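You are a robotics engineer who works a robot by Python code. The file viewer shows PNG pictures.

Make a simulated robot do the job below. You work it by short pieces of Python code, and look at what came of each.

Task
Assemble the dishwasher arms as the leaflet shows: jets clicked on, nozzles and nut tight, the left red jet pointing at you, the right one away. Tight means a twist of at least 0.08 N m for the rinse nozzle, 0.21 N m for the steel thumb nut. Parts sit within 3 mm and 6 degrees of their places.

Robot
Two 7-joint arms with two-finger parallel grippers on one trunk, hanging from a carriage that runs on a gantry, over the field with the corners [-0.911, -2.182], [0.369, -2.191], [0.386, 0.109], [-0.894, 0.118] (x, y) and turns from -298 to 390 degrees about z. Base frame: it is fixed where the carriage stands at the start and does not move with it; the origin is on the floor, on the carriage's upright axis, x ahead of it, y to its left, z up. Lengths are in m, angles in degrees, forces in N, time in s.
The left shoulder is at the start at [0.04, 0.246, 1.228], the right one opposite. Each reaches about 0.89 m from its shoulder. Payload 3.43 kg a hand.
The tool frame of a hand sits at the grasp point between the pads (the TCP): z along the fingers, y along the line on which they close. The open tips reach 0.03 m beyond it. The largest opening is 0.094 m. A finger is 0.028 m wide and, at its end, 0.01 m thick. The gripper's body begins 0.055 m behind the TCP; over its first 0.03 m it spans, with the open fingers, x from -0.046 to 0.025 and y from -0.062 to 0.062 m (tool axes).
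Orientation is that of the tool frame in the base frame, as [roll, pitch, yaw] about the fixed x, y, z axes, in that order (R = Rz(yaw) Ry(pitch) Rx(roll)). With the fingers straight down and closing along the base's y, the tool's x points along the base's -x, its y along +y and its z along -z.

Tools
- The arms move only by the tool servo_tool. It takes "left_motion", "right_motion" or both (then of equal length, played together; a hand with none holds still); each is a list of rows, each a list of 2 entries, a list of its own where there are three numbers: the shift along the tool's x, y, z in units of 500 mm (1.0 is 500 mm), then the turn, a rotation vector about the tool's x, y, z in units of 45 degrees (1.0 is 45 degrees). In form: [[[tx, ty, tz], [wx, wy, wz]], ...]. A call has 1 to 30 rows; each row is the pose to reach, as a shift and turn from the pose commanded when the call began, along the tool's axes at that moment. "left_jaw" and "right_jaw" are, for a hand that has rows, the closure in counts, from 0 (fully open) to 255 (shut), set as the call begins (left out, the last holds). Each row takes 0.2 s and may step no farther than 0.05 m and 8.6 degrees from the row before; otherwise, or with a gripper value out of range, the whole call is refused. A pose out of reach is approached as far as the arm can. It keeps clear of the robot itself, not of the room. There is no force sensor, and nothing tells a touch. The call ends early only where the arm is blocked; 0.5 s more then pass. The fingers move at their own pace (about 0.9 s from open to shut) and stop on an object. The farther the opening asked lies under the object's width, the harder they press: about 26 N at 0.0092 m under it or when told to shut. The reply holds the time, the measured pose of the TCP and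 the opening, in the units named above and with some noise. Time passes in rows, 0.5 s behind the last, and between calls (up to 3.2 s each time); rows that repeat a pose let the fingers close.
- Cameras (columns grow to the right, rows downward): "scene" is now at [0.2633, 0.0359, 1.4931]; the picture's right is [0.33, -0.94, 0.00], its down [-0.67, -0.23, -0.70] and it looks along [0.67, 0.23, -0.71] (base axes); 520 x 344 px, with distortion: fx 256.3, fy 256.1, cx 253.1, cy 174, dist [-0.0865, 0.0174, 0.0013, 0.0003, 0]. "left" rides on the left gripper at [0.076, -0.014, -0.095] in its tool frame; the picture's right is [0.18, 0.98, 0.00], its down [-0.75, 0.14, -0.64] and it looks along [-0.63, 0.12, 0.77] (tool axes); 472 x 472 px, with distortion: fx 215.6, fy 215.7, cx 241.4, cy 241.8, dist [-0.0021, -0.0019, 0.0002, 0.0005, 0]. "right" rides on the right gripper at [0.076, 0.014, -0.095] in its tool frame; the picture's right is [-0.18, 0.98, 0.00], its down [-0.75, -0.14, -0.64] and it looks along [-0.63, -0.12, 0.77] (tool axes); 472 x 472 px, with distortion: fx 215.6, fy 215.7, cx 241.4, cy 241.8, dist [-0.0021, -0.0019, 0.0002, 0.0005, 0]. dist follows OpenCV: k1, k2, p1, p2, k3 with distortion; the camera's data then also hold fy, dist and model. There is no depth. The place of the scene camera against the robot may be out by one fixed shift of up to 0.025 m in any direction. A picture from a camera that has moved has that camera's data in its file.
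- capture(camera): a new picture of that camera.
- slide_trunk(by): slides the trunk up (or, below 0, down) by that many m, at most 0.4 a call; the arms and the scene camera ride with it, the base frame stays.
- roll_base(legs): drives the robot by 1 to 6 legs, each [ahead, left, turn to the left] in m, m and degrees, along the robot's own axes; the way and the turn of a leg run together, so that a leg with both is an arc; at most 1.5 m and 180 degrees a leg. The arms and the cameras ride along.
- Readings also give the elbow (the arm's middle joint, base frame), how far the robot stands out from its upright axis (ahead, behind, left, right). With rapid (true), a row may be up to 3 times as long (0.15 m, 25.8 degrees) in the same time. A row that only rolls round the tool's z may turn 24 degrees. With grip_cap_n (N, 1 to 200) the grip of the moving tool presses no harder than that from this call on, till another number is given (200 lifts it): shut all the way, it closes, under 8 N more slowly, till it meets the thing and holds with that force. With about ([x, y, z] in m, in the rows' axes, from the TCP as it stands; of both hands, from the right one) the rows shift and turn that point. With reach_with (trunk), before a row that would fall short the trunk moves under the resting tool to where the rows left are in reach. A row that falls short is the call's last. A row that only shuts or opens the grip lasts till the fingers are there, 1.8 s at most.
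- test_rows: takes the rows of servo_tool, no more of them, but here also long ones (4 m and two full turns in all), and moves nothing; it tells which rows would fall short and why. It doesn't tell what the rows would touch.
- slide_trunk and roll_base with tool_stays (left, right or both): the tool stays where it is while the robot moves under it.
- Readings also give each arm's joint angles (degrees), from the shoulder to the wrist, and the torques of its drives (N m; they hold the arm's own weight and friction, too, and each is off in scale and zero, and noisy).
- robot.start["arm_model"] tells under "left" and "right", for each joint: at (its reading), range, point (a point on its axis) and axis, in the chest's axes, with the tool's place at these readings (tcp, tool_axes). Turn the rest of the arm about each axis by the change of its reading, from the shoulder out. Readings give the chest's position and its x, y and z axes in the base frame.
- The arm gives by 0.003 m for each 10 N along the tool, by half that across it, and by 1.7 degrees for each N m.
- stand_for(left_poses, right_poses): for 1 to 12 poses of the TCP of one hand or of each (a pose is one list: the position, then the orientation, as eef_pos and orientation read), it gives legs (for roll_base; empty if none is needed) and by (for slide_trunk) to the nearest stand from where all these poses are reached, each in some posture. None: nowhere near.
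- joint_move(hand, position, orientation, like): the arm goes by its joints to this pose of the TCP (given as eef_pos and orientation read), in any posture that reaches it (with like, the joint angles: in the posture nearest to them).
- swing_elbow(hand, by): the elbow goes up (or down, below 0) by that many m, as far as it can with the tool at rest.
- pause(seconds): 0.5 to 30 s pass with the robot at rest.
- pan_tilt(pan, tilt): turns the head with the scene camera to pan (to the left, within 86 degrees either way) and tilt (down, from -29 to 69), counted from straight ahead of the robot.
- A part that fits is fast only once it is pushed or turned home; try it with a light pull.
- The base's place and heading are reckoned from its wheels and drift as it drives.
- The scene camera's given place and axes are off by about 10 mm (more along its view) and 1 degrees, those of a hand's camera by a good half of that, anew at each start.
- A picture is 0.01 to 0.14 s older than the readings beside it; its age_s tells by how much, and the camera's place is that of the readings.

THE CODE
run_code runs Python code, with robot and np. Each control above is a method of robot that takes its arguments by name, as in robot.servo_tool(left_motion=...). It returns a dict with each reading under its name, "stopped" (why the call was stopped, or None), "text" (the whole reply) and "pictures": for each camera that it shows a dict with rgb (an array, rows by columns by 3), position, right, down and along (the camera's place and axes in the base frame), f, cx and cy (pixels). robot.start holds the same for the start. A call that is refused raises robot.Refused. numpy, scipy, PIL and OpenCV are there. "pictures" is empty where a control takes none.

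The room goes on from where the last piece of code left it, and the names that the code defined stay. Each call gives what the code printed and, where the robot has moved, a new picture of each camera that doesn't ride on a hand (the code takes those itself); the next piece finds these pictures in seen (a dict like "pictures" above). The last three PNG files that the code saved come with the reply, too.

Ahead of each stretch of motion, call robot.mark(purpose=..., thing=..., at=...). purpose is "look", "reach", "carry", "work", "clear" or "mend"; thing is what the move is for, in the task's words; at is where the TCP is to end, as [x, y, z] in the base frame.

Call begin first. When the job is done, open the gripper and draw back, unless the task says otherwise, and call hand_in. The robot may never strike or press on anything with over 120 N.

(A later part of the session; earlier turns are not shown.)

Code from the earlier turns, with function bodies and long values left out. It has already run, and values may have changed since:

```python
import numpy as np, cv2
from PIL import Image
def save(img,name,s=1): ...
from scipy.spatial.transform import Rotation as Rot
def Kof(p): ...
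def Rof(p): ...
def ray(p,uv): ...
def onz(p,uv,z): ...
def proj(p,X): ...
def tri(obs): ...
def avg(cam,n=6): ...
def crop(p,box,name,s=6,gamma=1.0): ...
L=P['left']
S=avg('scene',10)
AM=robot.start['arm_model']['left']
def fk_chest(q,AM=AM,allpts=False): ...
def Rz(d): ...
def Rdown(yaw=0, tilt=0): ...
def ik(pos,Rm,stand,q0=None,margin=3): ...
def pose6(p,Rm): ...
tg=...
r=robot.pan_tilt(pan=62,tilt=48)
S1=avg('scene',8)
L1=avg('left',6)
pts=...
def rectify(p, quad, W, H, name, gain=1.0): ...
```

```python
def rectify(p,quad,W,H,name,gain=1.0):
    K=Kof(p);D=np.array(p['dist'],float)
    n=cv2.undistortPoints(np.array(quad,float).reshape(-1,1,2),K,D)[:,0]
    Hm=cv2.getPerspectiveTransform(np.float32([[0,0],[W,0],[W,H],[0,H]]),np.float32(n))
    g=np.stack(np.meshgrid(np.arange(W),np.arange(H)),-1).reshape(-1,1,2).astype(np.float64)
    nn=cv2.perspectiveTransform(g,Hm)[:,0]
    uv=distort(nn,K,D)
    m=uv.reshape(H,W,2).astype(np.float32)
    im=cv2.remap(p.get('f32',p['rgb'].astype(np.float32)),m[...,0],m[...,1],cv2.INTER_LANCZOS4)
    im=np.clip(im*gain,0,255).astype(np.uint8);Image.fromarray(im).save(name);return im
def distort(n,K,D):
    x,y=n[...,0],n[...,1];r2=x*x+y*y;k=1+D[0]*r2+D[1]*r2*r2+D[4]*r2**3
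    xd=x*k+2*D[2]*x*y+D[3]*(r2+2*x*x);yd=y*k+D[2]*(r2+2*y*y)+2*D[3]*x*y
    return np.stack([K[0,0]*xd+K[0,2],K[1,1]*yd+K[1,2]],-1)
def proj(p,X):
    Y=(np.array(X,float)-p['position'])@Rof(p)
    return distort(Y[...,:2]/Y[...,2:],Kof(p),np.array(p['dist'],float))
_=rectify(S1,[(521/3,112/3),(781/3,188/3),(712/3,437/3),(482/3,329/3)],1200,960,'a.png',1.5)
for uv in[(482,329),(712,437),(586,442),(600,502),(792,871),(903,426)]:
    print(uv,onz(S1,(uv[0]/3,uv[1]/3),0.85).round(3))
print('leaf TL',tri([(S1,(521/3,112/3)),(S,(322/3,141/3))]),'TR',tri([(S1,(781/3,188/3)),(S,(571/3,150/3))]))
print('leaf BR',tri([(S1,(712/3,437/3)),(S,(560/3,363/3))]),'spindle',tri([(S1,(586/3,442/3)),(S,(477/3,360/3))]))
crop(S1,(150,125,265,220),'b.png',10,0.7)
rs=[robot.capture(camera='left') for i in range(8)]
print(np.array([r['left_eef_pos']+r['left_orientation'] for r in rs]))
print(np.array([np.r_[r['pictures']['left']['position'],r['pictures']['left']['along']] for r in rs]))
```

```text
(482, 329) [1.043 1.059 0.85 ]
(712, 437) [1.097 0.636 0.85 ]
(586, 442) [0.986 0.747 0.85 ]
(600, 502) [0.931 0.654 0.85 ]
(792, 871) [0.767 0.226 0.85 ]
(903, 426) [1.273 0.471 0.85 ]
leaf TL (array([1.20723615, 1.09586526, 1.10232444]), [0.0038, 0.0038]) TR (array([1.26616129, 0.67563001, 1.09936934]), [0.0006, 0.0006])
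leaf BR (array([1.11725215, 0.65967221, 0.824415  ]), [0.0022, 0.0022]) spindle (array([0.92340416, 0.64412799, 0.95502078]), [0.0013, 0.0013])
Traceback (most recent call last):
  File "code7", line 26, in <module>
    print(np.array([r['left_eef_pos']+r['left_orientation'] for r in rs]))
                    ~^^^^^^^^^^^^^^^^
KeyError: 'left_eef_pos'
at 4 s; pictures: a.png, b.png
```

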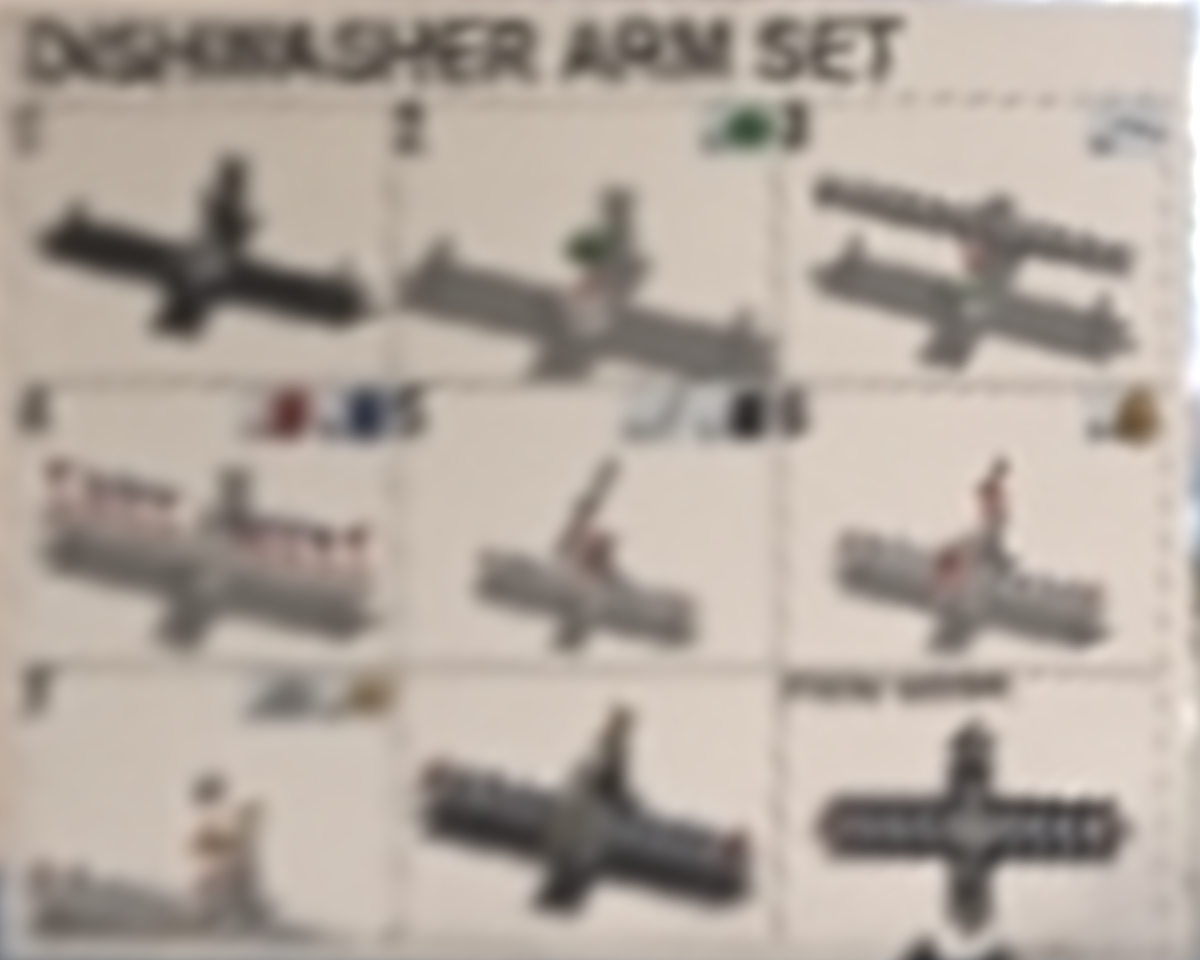

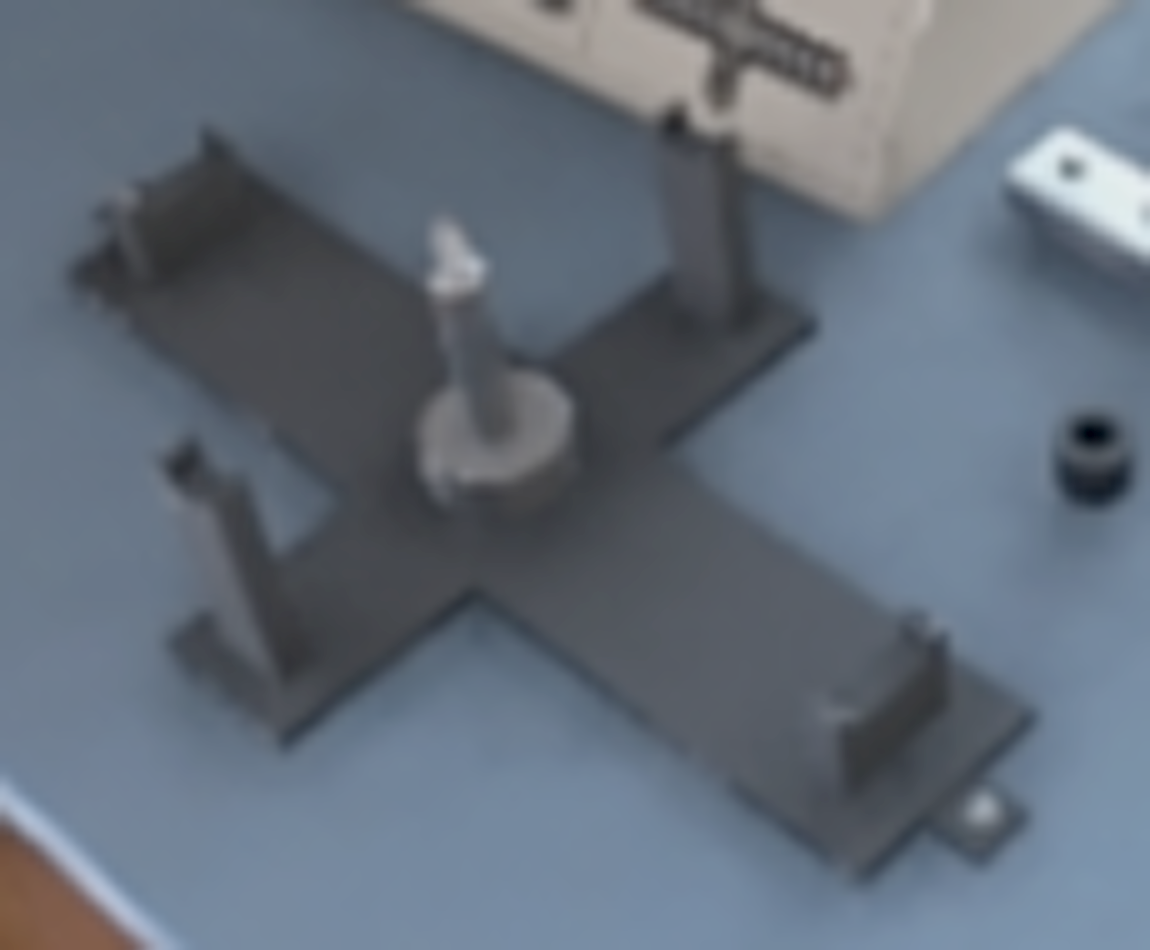

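```python
print(rs[0].keys(), rs[0]['text'])
print(np.array([np.r_[r_['pictures']['left']['position'],r_['pictures']['left']['along'],r_['pictures']['left']['right']] for r_ in rs]))
def Rrpy(o): return Rot.from_euler('xyz',o,degrees=True).as_matrix()
Rt=Rrpy(r['left_orientation']);pt=np.array(r['left_eef_pos'])
print('cam in tool',Rt.T@(L1['position']-pt),Rt.T@Rof(L1))
Rt0=Rrpy(robot.start['left_orientation'])
print('cam in tool',Rt0.T@(L['position']-robot.start['left_eef_pos']),Rt0.T@Rof(L))
CP=np.array([.076,-.014,-.095]);CR=Rt.T@Rof(L1)
def vcam(p,Rm):
    q=dict(L1);q['position']=np.array(p)+Rm@CP;M=Rm@CR;q['right'],q['down'],q['along']=M.T;return q
leaf=np.array([[1.19,1.08,1.10],[1.25,.665,1.10],[1.10,.64,.85],[1.04,1.055,.85]])
def leafpt(a,b): return (leaf[0]*(1-a)+leaf[1]*a)*(1-b)+(leaf[3]*(1-a)+leaf[2]*a)*b
def preview(p,Rm):
    v=vcam(p,Rm);im=L1['rgb'].copy()
    for a in(0,1/3,2/3,1):
        cv2.line(im,tuple(proj(v,leafpt(a,.1)).astype(int)),tuple(proj(v,leafpt(a,1)).astype(int)),(255,255,0),1)
    for b in(.1,.4,.7,1):
        cv2.line(im,tuple(proj(v,leafpt(0,b)).astype(int)),tuple(proj(v,leafpt(1,b)).astype(int)),(255,255,0),1)
    for X in[[.92,.64,.955],[.92,.64,.88],[.92,.44,.88],[.88,.82,.88],[1.03,.65,.94],[.8,.62,.94]]:
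        cv2.circle(im,tuple(proj(v,X).astype(int)),4,(255,0,0),-1)
    return im
stand=(.3736,.099,-20.06,1.227)
c=[([.98,.80,1.10],12,30),([.98,.82,1.14],12,40),([.95,.76,1.12],20,35),([1.0,.8,1.17],12,35),([.92,.66,1.12],30,30),([.95,.8,1.15],12,50)]
ims=[preview(p,Rdown(y,t)) for p,y,t in c]
for p,y,t in c:
    q,e=ik(p,Rdown(y,t),stand);print(p,y,t,q.round(0),round(e,1))
save(np.vstack([np.hstack(ims[:3]),np.hstack(ims[3:])]),'a.png')
```

```text
dict_keys(['stopped', 'text', 'taken', 'pictures']) taken
[[ 0.9144  0.3322  1.2694  0.6325 -0.1064 -0.7672  0.1644  0.9864 -0.0013]
 [ 0.9144  0.3322  1.2694  0.6325 -0.1064 -0.7672  0.1644  0.9864 -0.0013]
 [ 0.9144  0.3322  1.2694  0.6325 -0.1064 -0.7672  0.1644  0.9864 -0.0013]
 [ 0.9144  0.3322  1.2694  0.6325 -0.1064 -0.7672  0.1644  0.9864 -0.0013]
 [ 0.9144  0.3322  1.2694  0.6325 -0.1064 -0.7672  0.1644  0.9864 -0.0013]
 [ 0.9144  0.3322  1.2694  0.6325 -0.1064 -0.7672  0.1644  0.9864 -0.0013]
 [ 0.9144  0.3322  1.2694  0.6325 -0.1064 -0.7672  0.1644  0.9864 -0.0013]
 [ 0.9144  0.3322  1.2694  0.6325 -0.1064 -0.7672  0.1644  0.9864 -0.0013]]
cam in tool [ 0.07540964 -0.01531524 -0.0927    ] [[ 0.18289235 -0.75413966 -0.63073272]
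 [ 0.9831321   0.14113504  0.1163279 ]
 [ 0.001291   -0.64136906  0.76723143]]
cam in tool [ 0.0774 -0.0152 -0.0942] [[ 0.18318635 -0.7539292  -0.63089898]
 [ 0.98307725  0.13959268  0.11862967]
 [-0.00136949 -0.64195377  0.76674212]]
[0.98, 0.8, 1.1] 12 30 [ 17. 113. -40.  64. -47.  26. 103.] 0.0
[0.98, 0.82, 1.14] 12 40 [ 33. 114. -48.  66. -43.  22. 101.] 0.0
[0.95, 0.76, 1.12] 20 35 [ 26. 126. -52.  88. -36.  16. 124.] 0.0
[1.0, 0.8, 1.17] 12 35 [ 14. 114. -27.  58. -55.  25.  98.] 0.0
[0.92, 0.66, 1.12] 30 30 [ 31. 127. -42. 106. -55.   5. 143.] 0.0
[0.95, 0.8, 1.15] 12 50 [ 48. 124. -65.  85. -28.  14. 108.] 0.0
at 4 s; pictures: a.png
```

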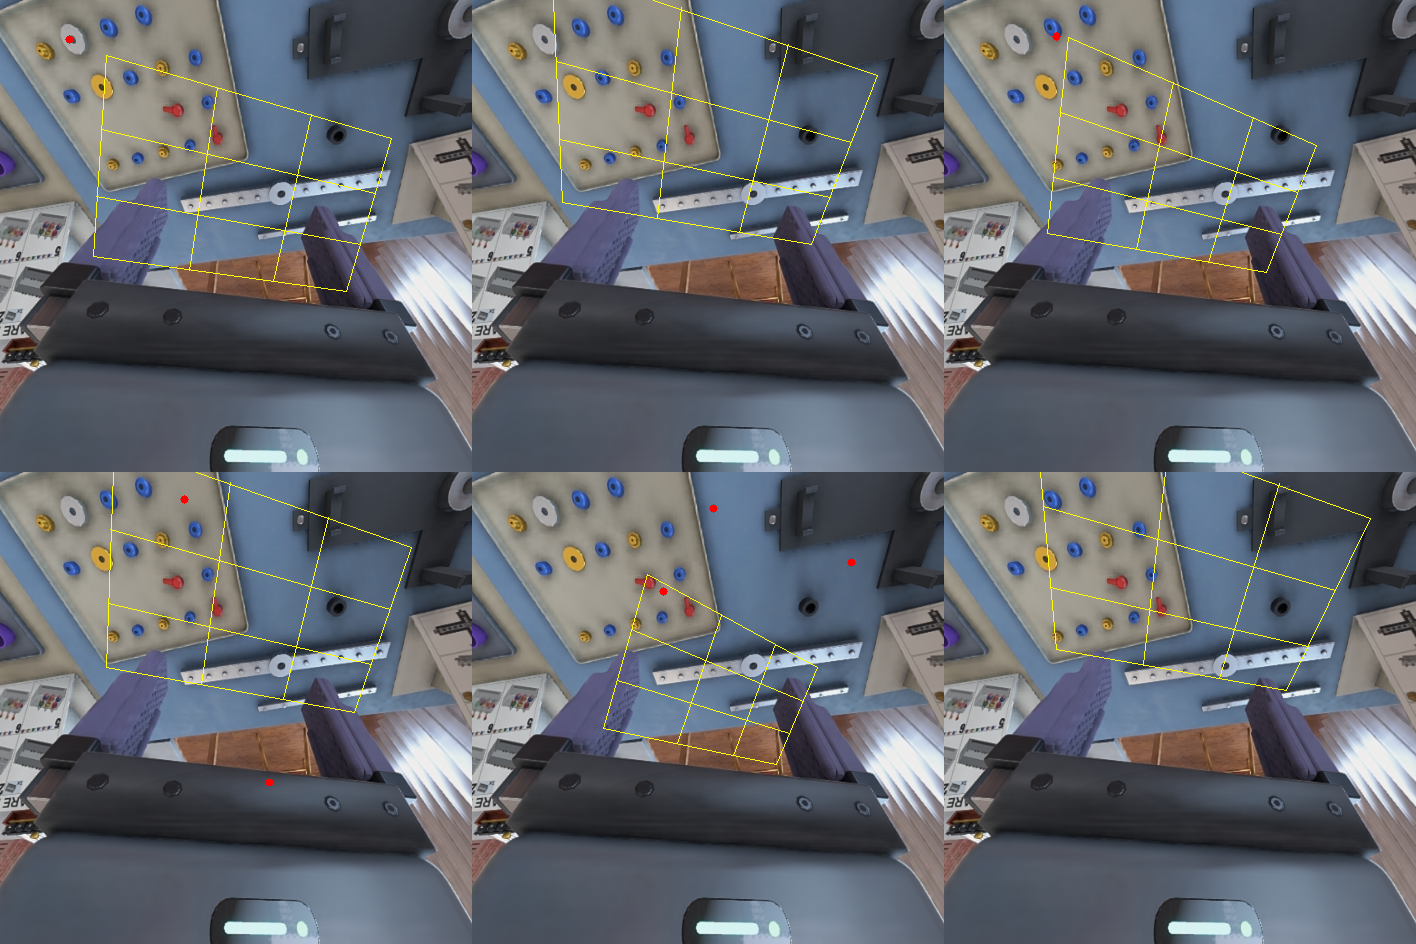

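```python
from scipy.spatial.transform import Slerp
from scipy.ndimage import gaussian_filter1d
class St: pass
st=St(); st.r=r; st.P=np.array(r['left_eef_pos']); st.R=Rrpy(r['left_orientation']); st.log=[]
VIEWS={}
def meas(r=None):
    r=r or st.r; return np.array(r['left_eef_pos']),Rrpy(r['left_orientation'])
def resync():
    st.P,st.R=meas()
def curstand():
    r=st.r;c=r['chest position'];ax=r['chest axes'];return (c[0],c[1],np.degrees(np.arctan2(ax[1][0],ax[0][0])),c[2])
def plan(wps,v=0.045,w=7.5,vend=None,rnd=0.03,acc=0.018,wroll=None):
    """wps: list of (pos,R); returns list of (pos,R), one per row, corners rounded"""
    Ps=[st.P]+[np.array(p,float) for p,_ in wps];Rs=[st.R]+[Rm for _,Rm in wps]
    ds=[max(np.linalg.norm(Ps[i+1]-Ps[i]),np.degrees(Rot.from_matrix(Rs[i].T@Rs[i+1]).magnitude())/w*v,1e-5) for i in range(len(wps))]
    s=np.r_[0,np.cumsum(ds)];Ltot=s[-1];n=max(int(Ltot/0.0005),50);ss=np.linspace(0,Ltot,n)
    PP=np.stack([np.interp(ss,s,np.array(Ps)[:,k]) for k in range(3)],1)
    if len(wps)>1 and rnd>0:
        sig=rnd/2/(Ltot/n);m=min(int(4*sig)+1,n-1)
        E=np.vstack([2*PP[0]-PP[m:0:-1],PP,2*PP[-1]-PP[-2:-m-2:-1]])
        PP=gaussian_filter1d(E,sig,axis=0,mode='nearest')[m:-m]
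        PP[0]=Ps[0];PP[-1]=Ps[-1]
    sl=Slerp(s,Rot.from_matrix(np.array(Rs)))
    ve=acc*0.6 if vend is None else vend
    vv=np.minimum(v,np.minimum(np.sqrt((acc*.8)**2+2*acc*ss),np.sqrt(ve**2+2*acc*(Ltot-ss))))
    t=np.r_[0,np.cumsum(np.diff(ss)/vv[1:])];N=max(int(np.ceil(t[-1])),1)
    sk=np.interp(np.arange(1,N+1)/N*t[-1],t,ss);sk=np.minimum(sk,Ltot)
    return [(np.array([np.interp(x,ss,PP[:,k]) for k in range(3)]),sl(x).as_matrix()) for x in sk]
def torows(poses):
    return [[list(map(float,st.R.T@(p-st.P)/0.5)),list(map(float,np.degrees(Rot.from_matrix(st.R.T@Rm).as_rotvec())/45))] for p,Rm in poses]
def ypr(Rm):
    M=Rm@np.diag([-1.,1,-1]);e=Rot.from_matrix(M).as_euler('ZYX',degrees=True);return np.array([e[0],-e[1],e[2]])
def report(tag=''):
    p,Rm=meas();r=st.r
    print(tag,'t',r['time'],'p',p,'ytr',ypr(Rm).round(1),'gap',r['left_finger_gap'],'dev mm',((p-st.P)*1000).round(1),'deg',np.degrees(Rot.from_matrix(Rm@st.R.T).as_rotvec()).round(1),'q',r['left_joint angles'],'tq',r['left_joint torques'],'zc',r['chest position'][2],'STOP '+str(r['stopped']) if r['stopped'] else '')
def play(poses,jaw=None,cap=None,tag='',quiet=False,**kw):
    for i in range(0,len(poses),30):
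        ch=poses[i:i+30];a=dict(left_motion=torows(ch),**kw)
        if jaw is not None and i==0:a['left_jaw']=int(jaw)
        if cap is not None and i==0:a['grip_cap_n']=cap
        r=robot.servo_tool(**a);st.r=r;st.P,st.R=ch[-1][0].copy(),ch[-1][1].copy()
        st.log.append((tag,st.P.copy(),st.R.copy(),{k:v for k,v in r.items() if k!='pictures'}))
        if r['stopped']:
            report(tag);print(r['text']);resync();raise RuntimeError('stopped: '+str(r['stopped']))
    if not quiet: report(tag)
    return r
def go(wps,jaw=None,cap=None,tag='',quiet=False,hold=0,**kw):
    ps=plan(wps,**kw);return play(ps+[ps[-1]]*hold,jaw,cap,tag,quiet)
def test(wps,**kw):
    ps=plan(wps,**kw);idx=np.unique(np.linspace(0,len(ps)-1,min(30,len(ps))).round().astype(int))
    print(len(ps),'rows:',robot.test_rows(left_motion=torows([ps[i] for i in idx]))['text'])
def look(name,n=4):
    p=avg('left',n);p['tcp'],p['Rt']=meas();p['gap']=st.r['left_finger_gap'];p['q']=st.r['left_joint angles'];p['given']=(p['position'].copy(),Rof(p));p['stand']=curstand()
    VIEWS[name]=p;applycal(p);return p
def applycal(p):
    p['position']=p['tcp']+p['Rt']@CP;M=p['Rt']@CR;p['right'],p['down'],p['along']=M.T
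def jaw_for(gap): return int(round(np.clip(255*(1-gap/0.094),0,255)))
CP=np.array([.0762,-.0147,-.0942]);CR=Rot.from_matrix(np.array([Rt.T@Rof(L1),Rt0.T@Rof(L)])).mean().as_matrix()
V1=look('v1')
w=[([.99,.82,1.12],Rdown(8,33))]
test(w)
robot.mark(purpose="look",thing="leaflet",at=[.99,.82,1.12])
r=go(w,tag='leaflet');print(r['pictures'].keys())
V=look('leaf',8)
save(V['rgb'][::-1,::-1][160:],'a.png',3.2)
```

```text
13 rows: every row is in reach
leaflet t 7.2 p [0.993  0.8174 1.1186] ytr [ 7.6 32.8 -0. ] gap 0.0939 dev mm [ 3.  -2.6 -1.4] deg [-0.   0.2 -0.4] q [13.3, 107.8, -27.2, 51.6, -55.0, 27.3, 88.2] tq [3.49, 27.35, 6.35, -4.32, 1.15, -0.11, -0.11] zc 1.2273 
dict_keys([])
at 7 s; pictures: scene, a.png
```

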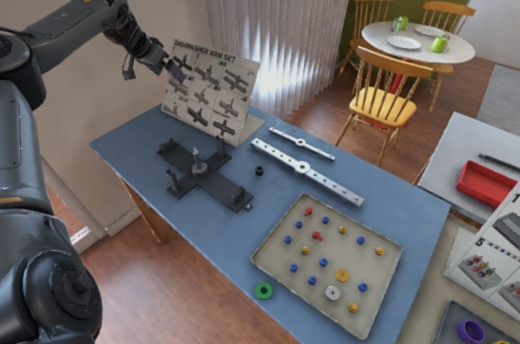

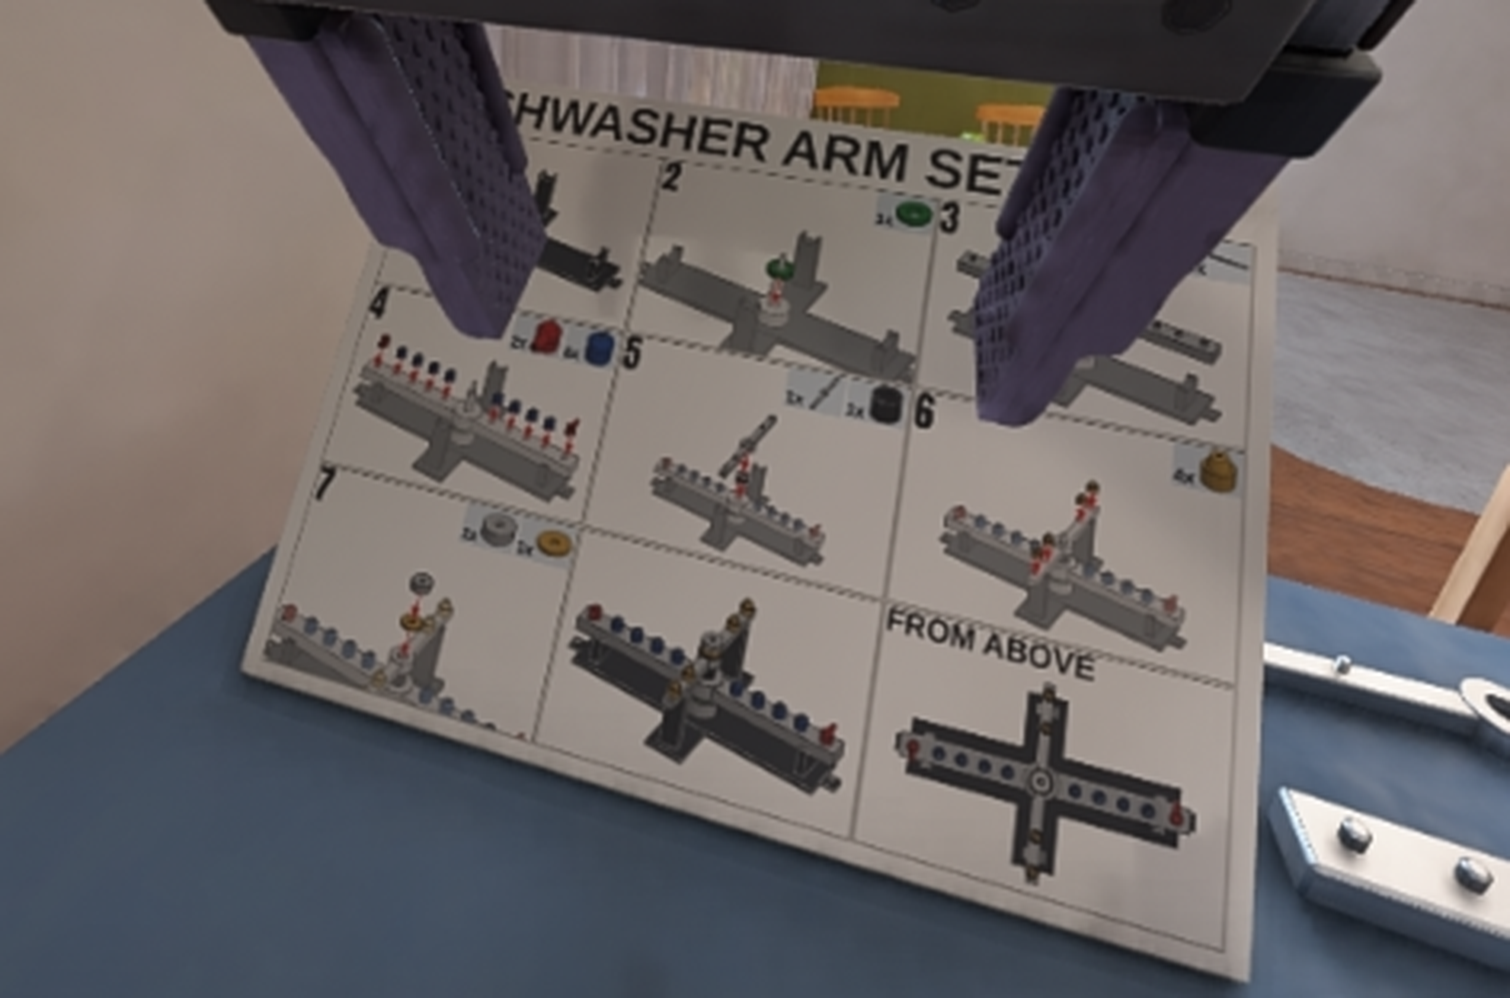

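```python
V=look('leaf',16)
def f2raw(x,y): return (471-(x/3.2-.34),471-160-(y/3.2-.34))
im=rectify(V,[f2raw(385,285),f2raw(1243,445),f2raw(1224,948),f2raw(262,660)],1800,960,'a.png',1.7)
S2=avg('scene',8)
fl=V['rgb'][::-1,::-1][160:].copy()
a=cv2.resize(fl[100:175,105:200],None,fx=8,fy=8,interpolation=cv2.INTER_CUBIC)
b=cv2.resize(fl[110:185,190:285],None,fx=8,fy=8,interpolation=cv2.INTER_CUBIC)
c=cv2.resize(fl[180:255,175:270],None,fx=8,fy=8,interpolation=cv2.INTER_CUBIC)
d=cv2.resize(fl[205:280,280:375],None,fx=8,fy=8,interpolation=cv2.INTER_CUBIC)
save(np.clip(np.vstack([np.hstack([a,b]),np.hstack([c,d])])*1.7,0,255).astype(np.uint8),'b.png')
print(V['given'][0]-V['position'],np.degrees(Rot.from_matrix(V['given'][1]@Rof(V).T).as_rotvec()))
print(st.r['text'])
```

```text
[ 0.001125    0.00109095 -0.00050321] [ 0.0292066  -0.17482031  0.13253571]
time: 7.2
left_eef_pos: [0.993, 0.8174, 1.1186]
left_orientation: [-180.0, 32.8, -172.4]
left_finger_gap: 0.0939
left_joint angles: [13.3, 107.8, -27.2, 51.6, -55.0, 27.3, 88.2]
left_joint torques: [3.49, 27.35, 6.35, -4.32, 1.15, -0.11, -0.11]
left_elbow: [0.6126, 0.6228, 1.3209]
right_eef_pos: [0.6943, -0.1249, 1.242]
right_orientation: [180.0, 0.0, 159.8]
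right_finger_gap: 0.0938
right_joint angles: [169.6, 14.0, -137.7, 115.4, -37.5, 60.8, -172.4]
right_joint torques: [9.24, 0.86, 2.37, -8.12, 0.02, 0.04, -0.09]
right_elbow: [0.3823, -0.2347, 1.552]
left joints allow a turn about the tool's z of: [360.0, -100.0]
trunk travel left (down, up): [-0.461, 0.32]
robot x, y, heading: [0.3744, 0.0999, -20.4]
stands out: [0.424, 0.094, 0.952, 0.38]
chest position: [0.3736, 0.099, 1.2273]
chest axes: [[0.9393, -0.343, -0.0001], [0.343, 0.9393, 0.0], [0.0, 0.0, 1.0]]
head pan, tilt: [61.9, 48.0]
at 7 s; pictures: a.png, b.png
```

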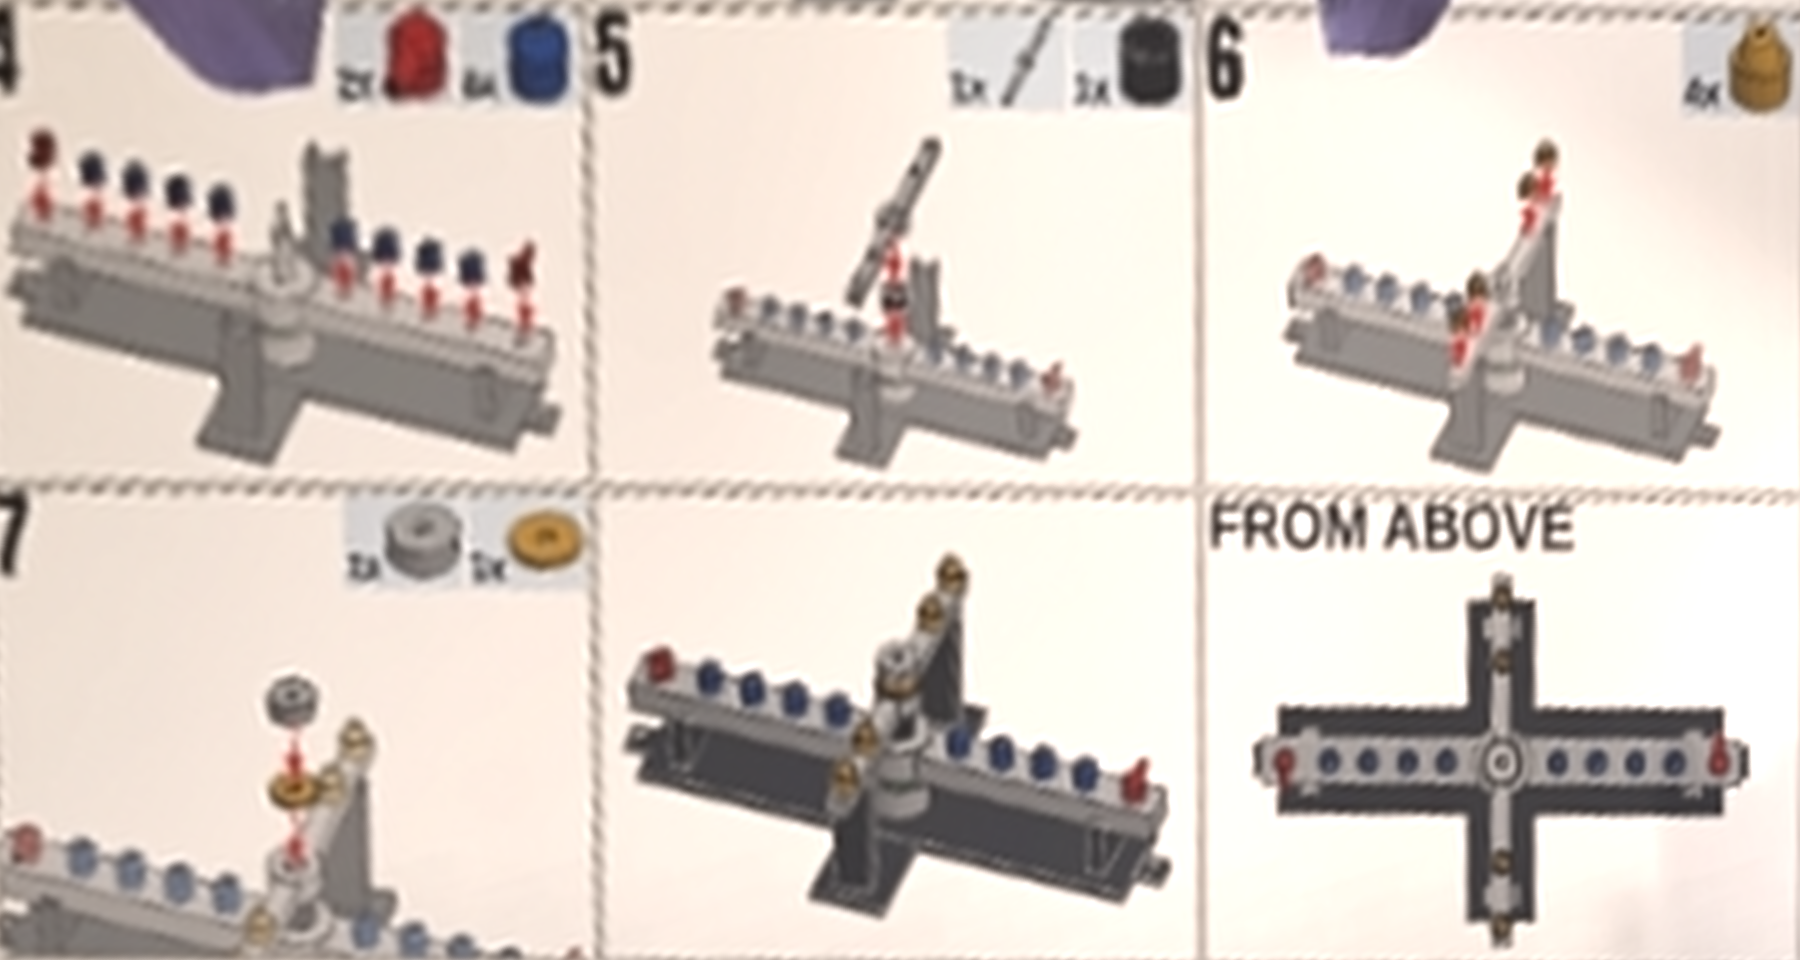

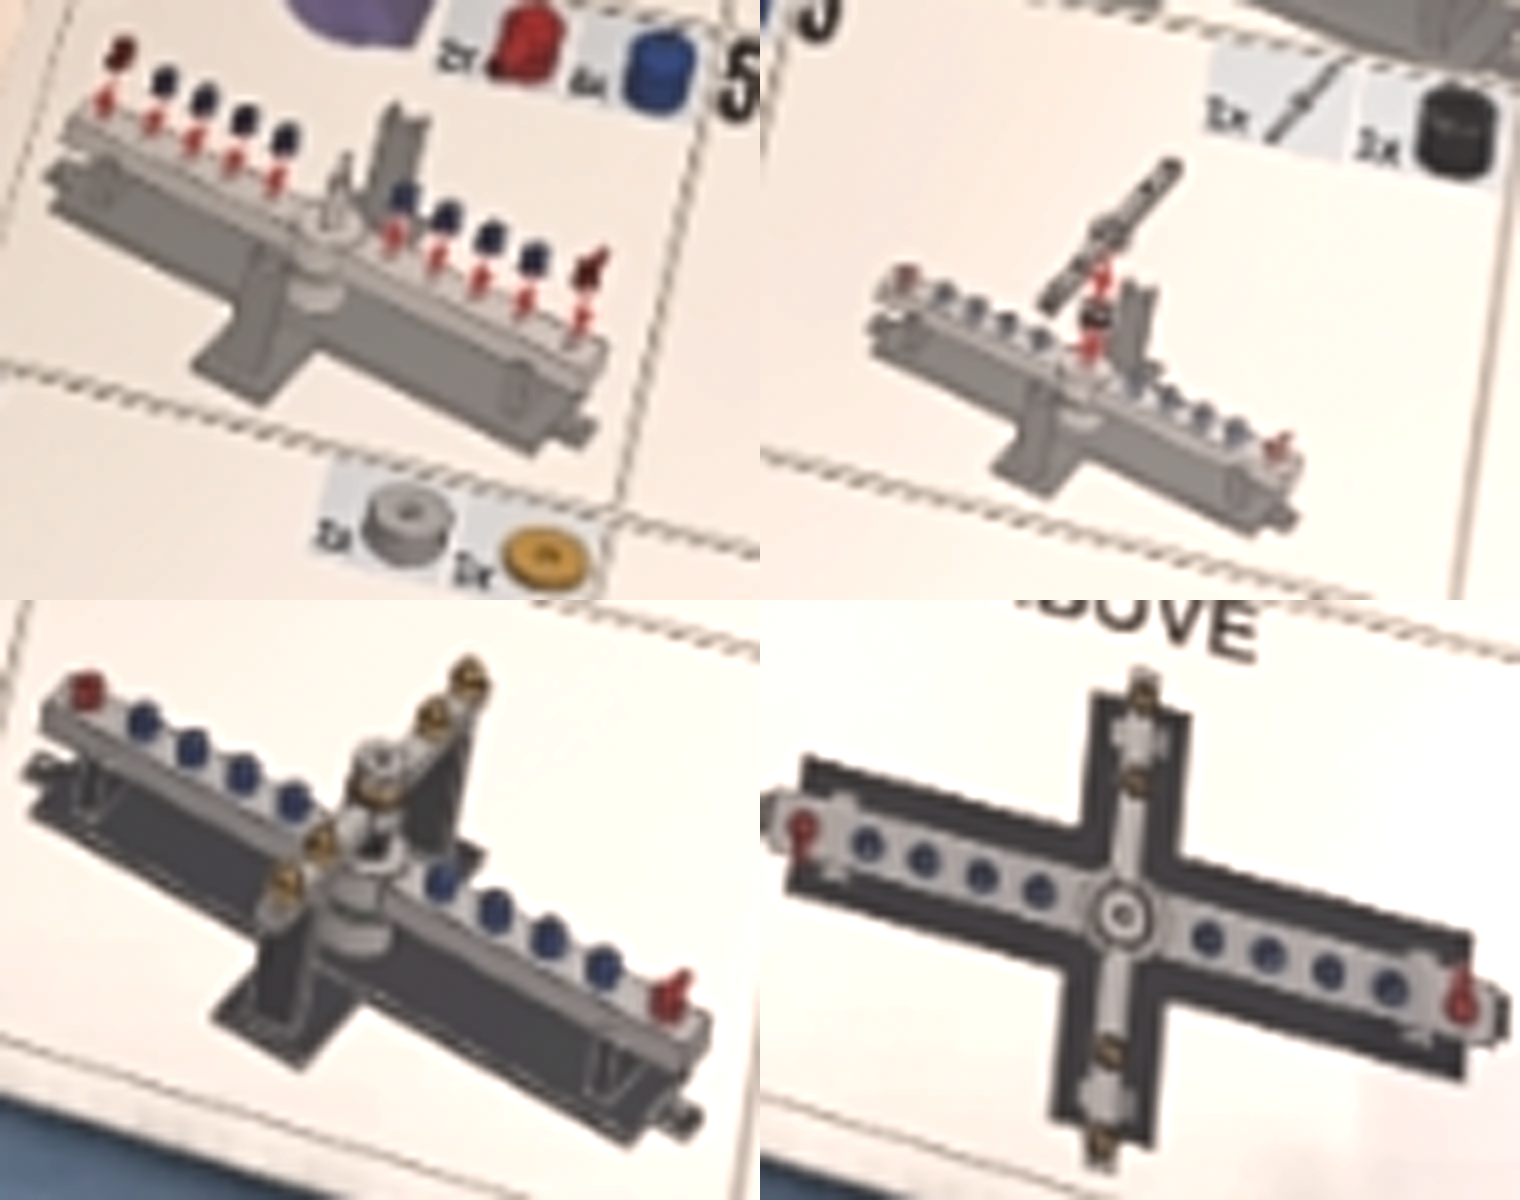

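```python
print(fk_chest(st.r['left_joint angles'])[0]@Rz(-20.06).T+np.array(st.r['chest position']))
import time
def ikm(pos,Rm,stand,seeds=None,margin=4):
    best=None
    for q0 in (seeds or [AM['at'],[16,115,-69,53,-60,48,78],[-40,120,30,110,-60,20,120],[60,110,-70,120,-30,10,100]]):
        q,e=ik(pos,Rm,stand,q0,margin)
        if best is None or e<best[1]: best=(q,e)
        if e<0.5: break
    return best
t0=time.time()
tg=dict(green=[.767,.226,.875],nut=[.86,.10,.88],g1=[.865,.05,.88],g4=[1.035,.064,.88],b6=[.965,.27,.88],left=[.89,.83,.94],right=[.95,.45,.94],hub=[.92,.64,1.0],front=[.79,.62,.98],arm=[1.15,.385,.89])
for h,zc in[(-20,1.227),(-20,1.33),(-35,1.227),(-35,1.33)]:
    print('stand',h,zc)
    for yaw in(-60,-30,0):
        print('  yaw',yaw,[f"{n}:{ikm(p,Rdown(yaw),(.3736,.099,h,zc),seeds=[AM['at'],[16,115,-69,53,-60,48,78]])[1]:.0f}" for n,p in tg.items()])
print(time.time()-t0)
```

```text
[0.99343375 0.81905425 1.11821096]
stand -20 1.227
  yaw -60 ['green:0', 'nut:0', 'g1:0', 'g4:0', 'b6:0', 'left:0', 'right:0', 'hub:0', 'front:0', 'arm:65']
  yaw -30 ['green:0', 'nut:0', 'g1:0', 'g4:0', 'b6:0', 'left:0', 'right:0', 'hub:0', 'front:0', 'arm:65']
  yaw 0 ['green:36', 'nut:29', 'g1:31', 'g4:0', 'b6:0', 'left:0', 'right:0', 'hub:0', 'front:0', 'arm:65']
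stand -20 1.33
  yaw -60 ['green:0', 'nut:0', 'g1:0', 'g4:0', 'b6:0', 'left:0', 'right:0', 'hub:0', 'front:0', 'arm:124']
  yaw -30 ['green:0', 'nut:0', 'g1:0', 'g4:0', 'b6:0', 'left:0', 'right:0', 'hub:0', 'front:0', 'arm:1']
  yaw 0 ['green:0', 'nut:0', 'g1:0', 'g4:0', 'b6:0', 'left:0', 'right:0', 'hub:0', 'front:0', 'arm:21']
stand -35 1.227
  yaw -60 ['green:10', 'nut:0', 'g1:0', 'g4:0', 'b6:0', 'left:0', 'right:0', 'hub:0', 'front:0', 'arm:3']
  yaw -30 ['green:10', 'nut:0', 'g1:0', 'g4:0', 'b6:0', 'left:0', 'right:0', 'hub:0', 'front:0', 'arm:3']
  yaw 0 ['green:36', 'nut:48', 'g1:56', 'g4:0', 'b6:0', 'left:0', 'right:0', 'hub:0', 'front:0', 'arm:3']
stand -35 1.33
  yaw -60 ['green:0', 'nut:0', 'g1:0', 'g4:0', 'b6:0', 'left:0', 'right:0', 'hub:0', 'front:0', 'arm:64']
  yaw -30 ['green:0', 'nut:0', 'g1:0', 'g4:0', 'b6:0', 'left:0', 'right:0', 'hub:0', 'front:0', 'arm:0']
  yaw 0 ['green:0', 'nut:9', 'g1:15', 'g4:0', 'b6:0', 'left:0', 'right:0', 'hub:0', 'front:0', 'arm:0']
31.349605798721313
at 7 s; pictures: none, as the robot has not moved
```

```python
w=[([.89,.63,1.08],Rdown(-12,0))]
test(w)
robot.mark(purpose="reach",thing="green washer",at=[.767,.226,.88])
r=go(w,tag='over stand')
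V=look('stand1',8)
save(V['rgb'][:320],'a.png',3.2)
```

```text
7 rows: every row is in reach
over stand t 9.0 p [0.8921 0.6293 1.0803] ytr [-11.9  -0.1   0.3] gap 0.0939 dev mm [ 2.1 -0.7  0.3] deg [0.3 0.  0.1] q [6.4, 123.3, -27.9, 90.8, -69.3, 32.6, 94.7] tq [4.23, 20.82, 6.81, -6.08, -0.01, 0.01, -0.11] zc 1.2265
at 9 s; pictures: scene, a.png
```

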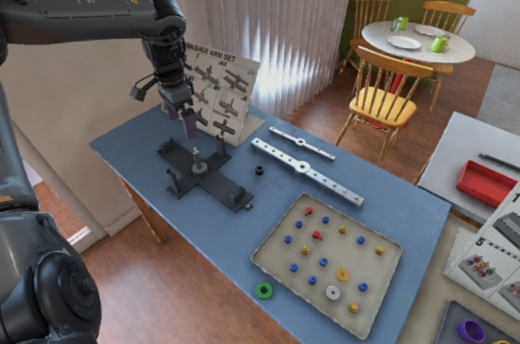

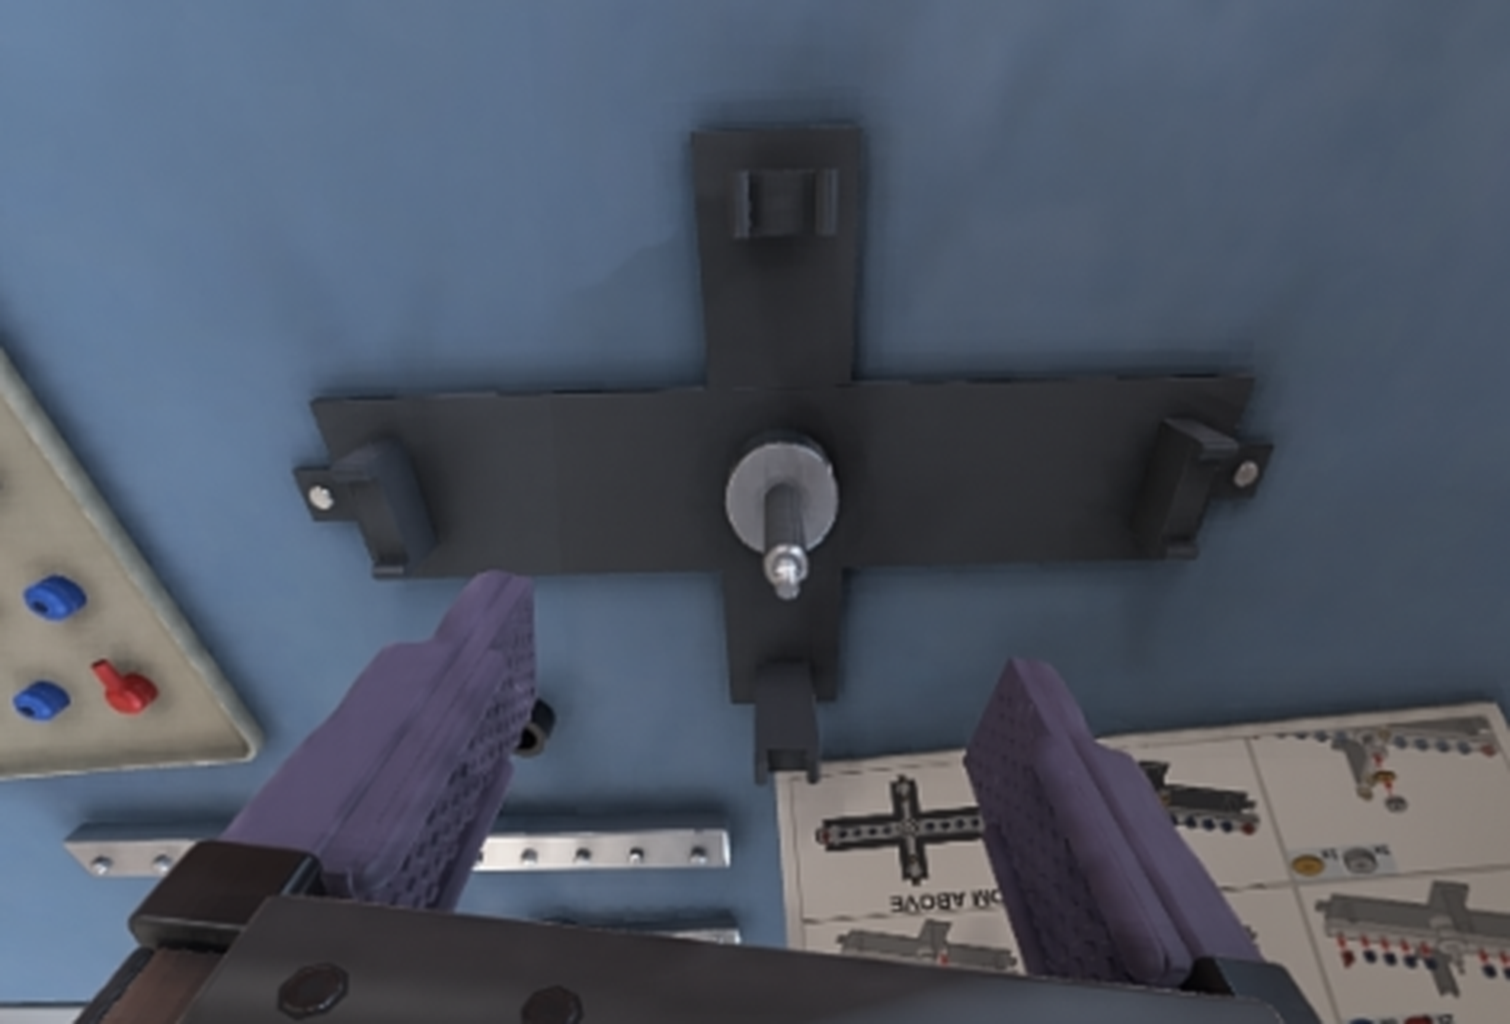

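```python
for yaw in(-10,-15,-20,-25):
    print(yaw,end=' ');test([([.79,.30,1.03],Rdown(yaw,0)),([.767,.226,.99],Rdown(yaw,0)),([.767,.226,.878],Rdown(yaw,0))])
```

```text
-10 14 rows: left hand would fall short: row 10, 11, 12, 13, 14 (row 10: joint 7 at its end (1 is at the shoulder); short by 0.017 m and 0.0 degrees; another posture of the arm reaches the last pose; with reach_with the robot looks for a place from which the rows are in reach)
-15 14 rows: left hand would fall short: row 11 (row 11: joint 1, 7 at its end (1 is at the shoulder); short by 0.008 m and 0.0 degrees; another posture of the arm reaches the last pose; with reach_with the robot looks for a place from which the rows are in reach)
-20 14 rows: every row is in reach
-25 14 rows: every row is in reach
at 9 s; pictures: scene
```

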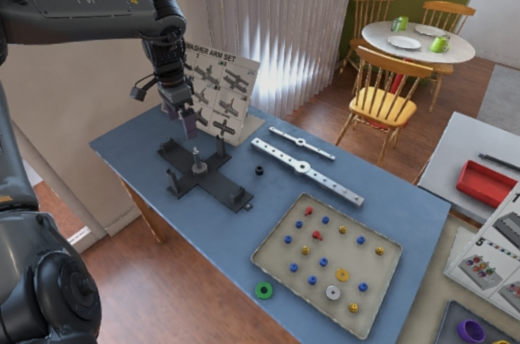

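```python
robot.mark(purpose="reach",thing="green washer",at=[.767,.226,.88])
r=go([([.80,.33,1.05],Rdown(-22,0)),([.767,.226,.985],Rdown(-22,0))],tag='over green',rnd=0.08)
V=look('green1',8)
save(V['rgb'][:320],'a.png',3.2)
```

```text
over green t 11.8 p [0.7667 0.2243 0.9834] ytr [-22.1  -0.   -0. ] gap 0.0939 dev mm [-0.3 -1.7 -1.6] deg [-0.   0.  -0.1] q [-41.2, 133.8, 35.8, 140.4, -56.9, 9.6, 169.4] tq [10.41, 6.13, 5.09, -3.19, 0.14, -0.18, -0.12] zc 1.2288
at 12 s; pictures: scene, a.png
```

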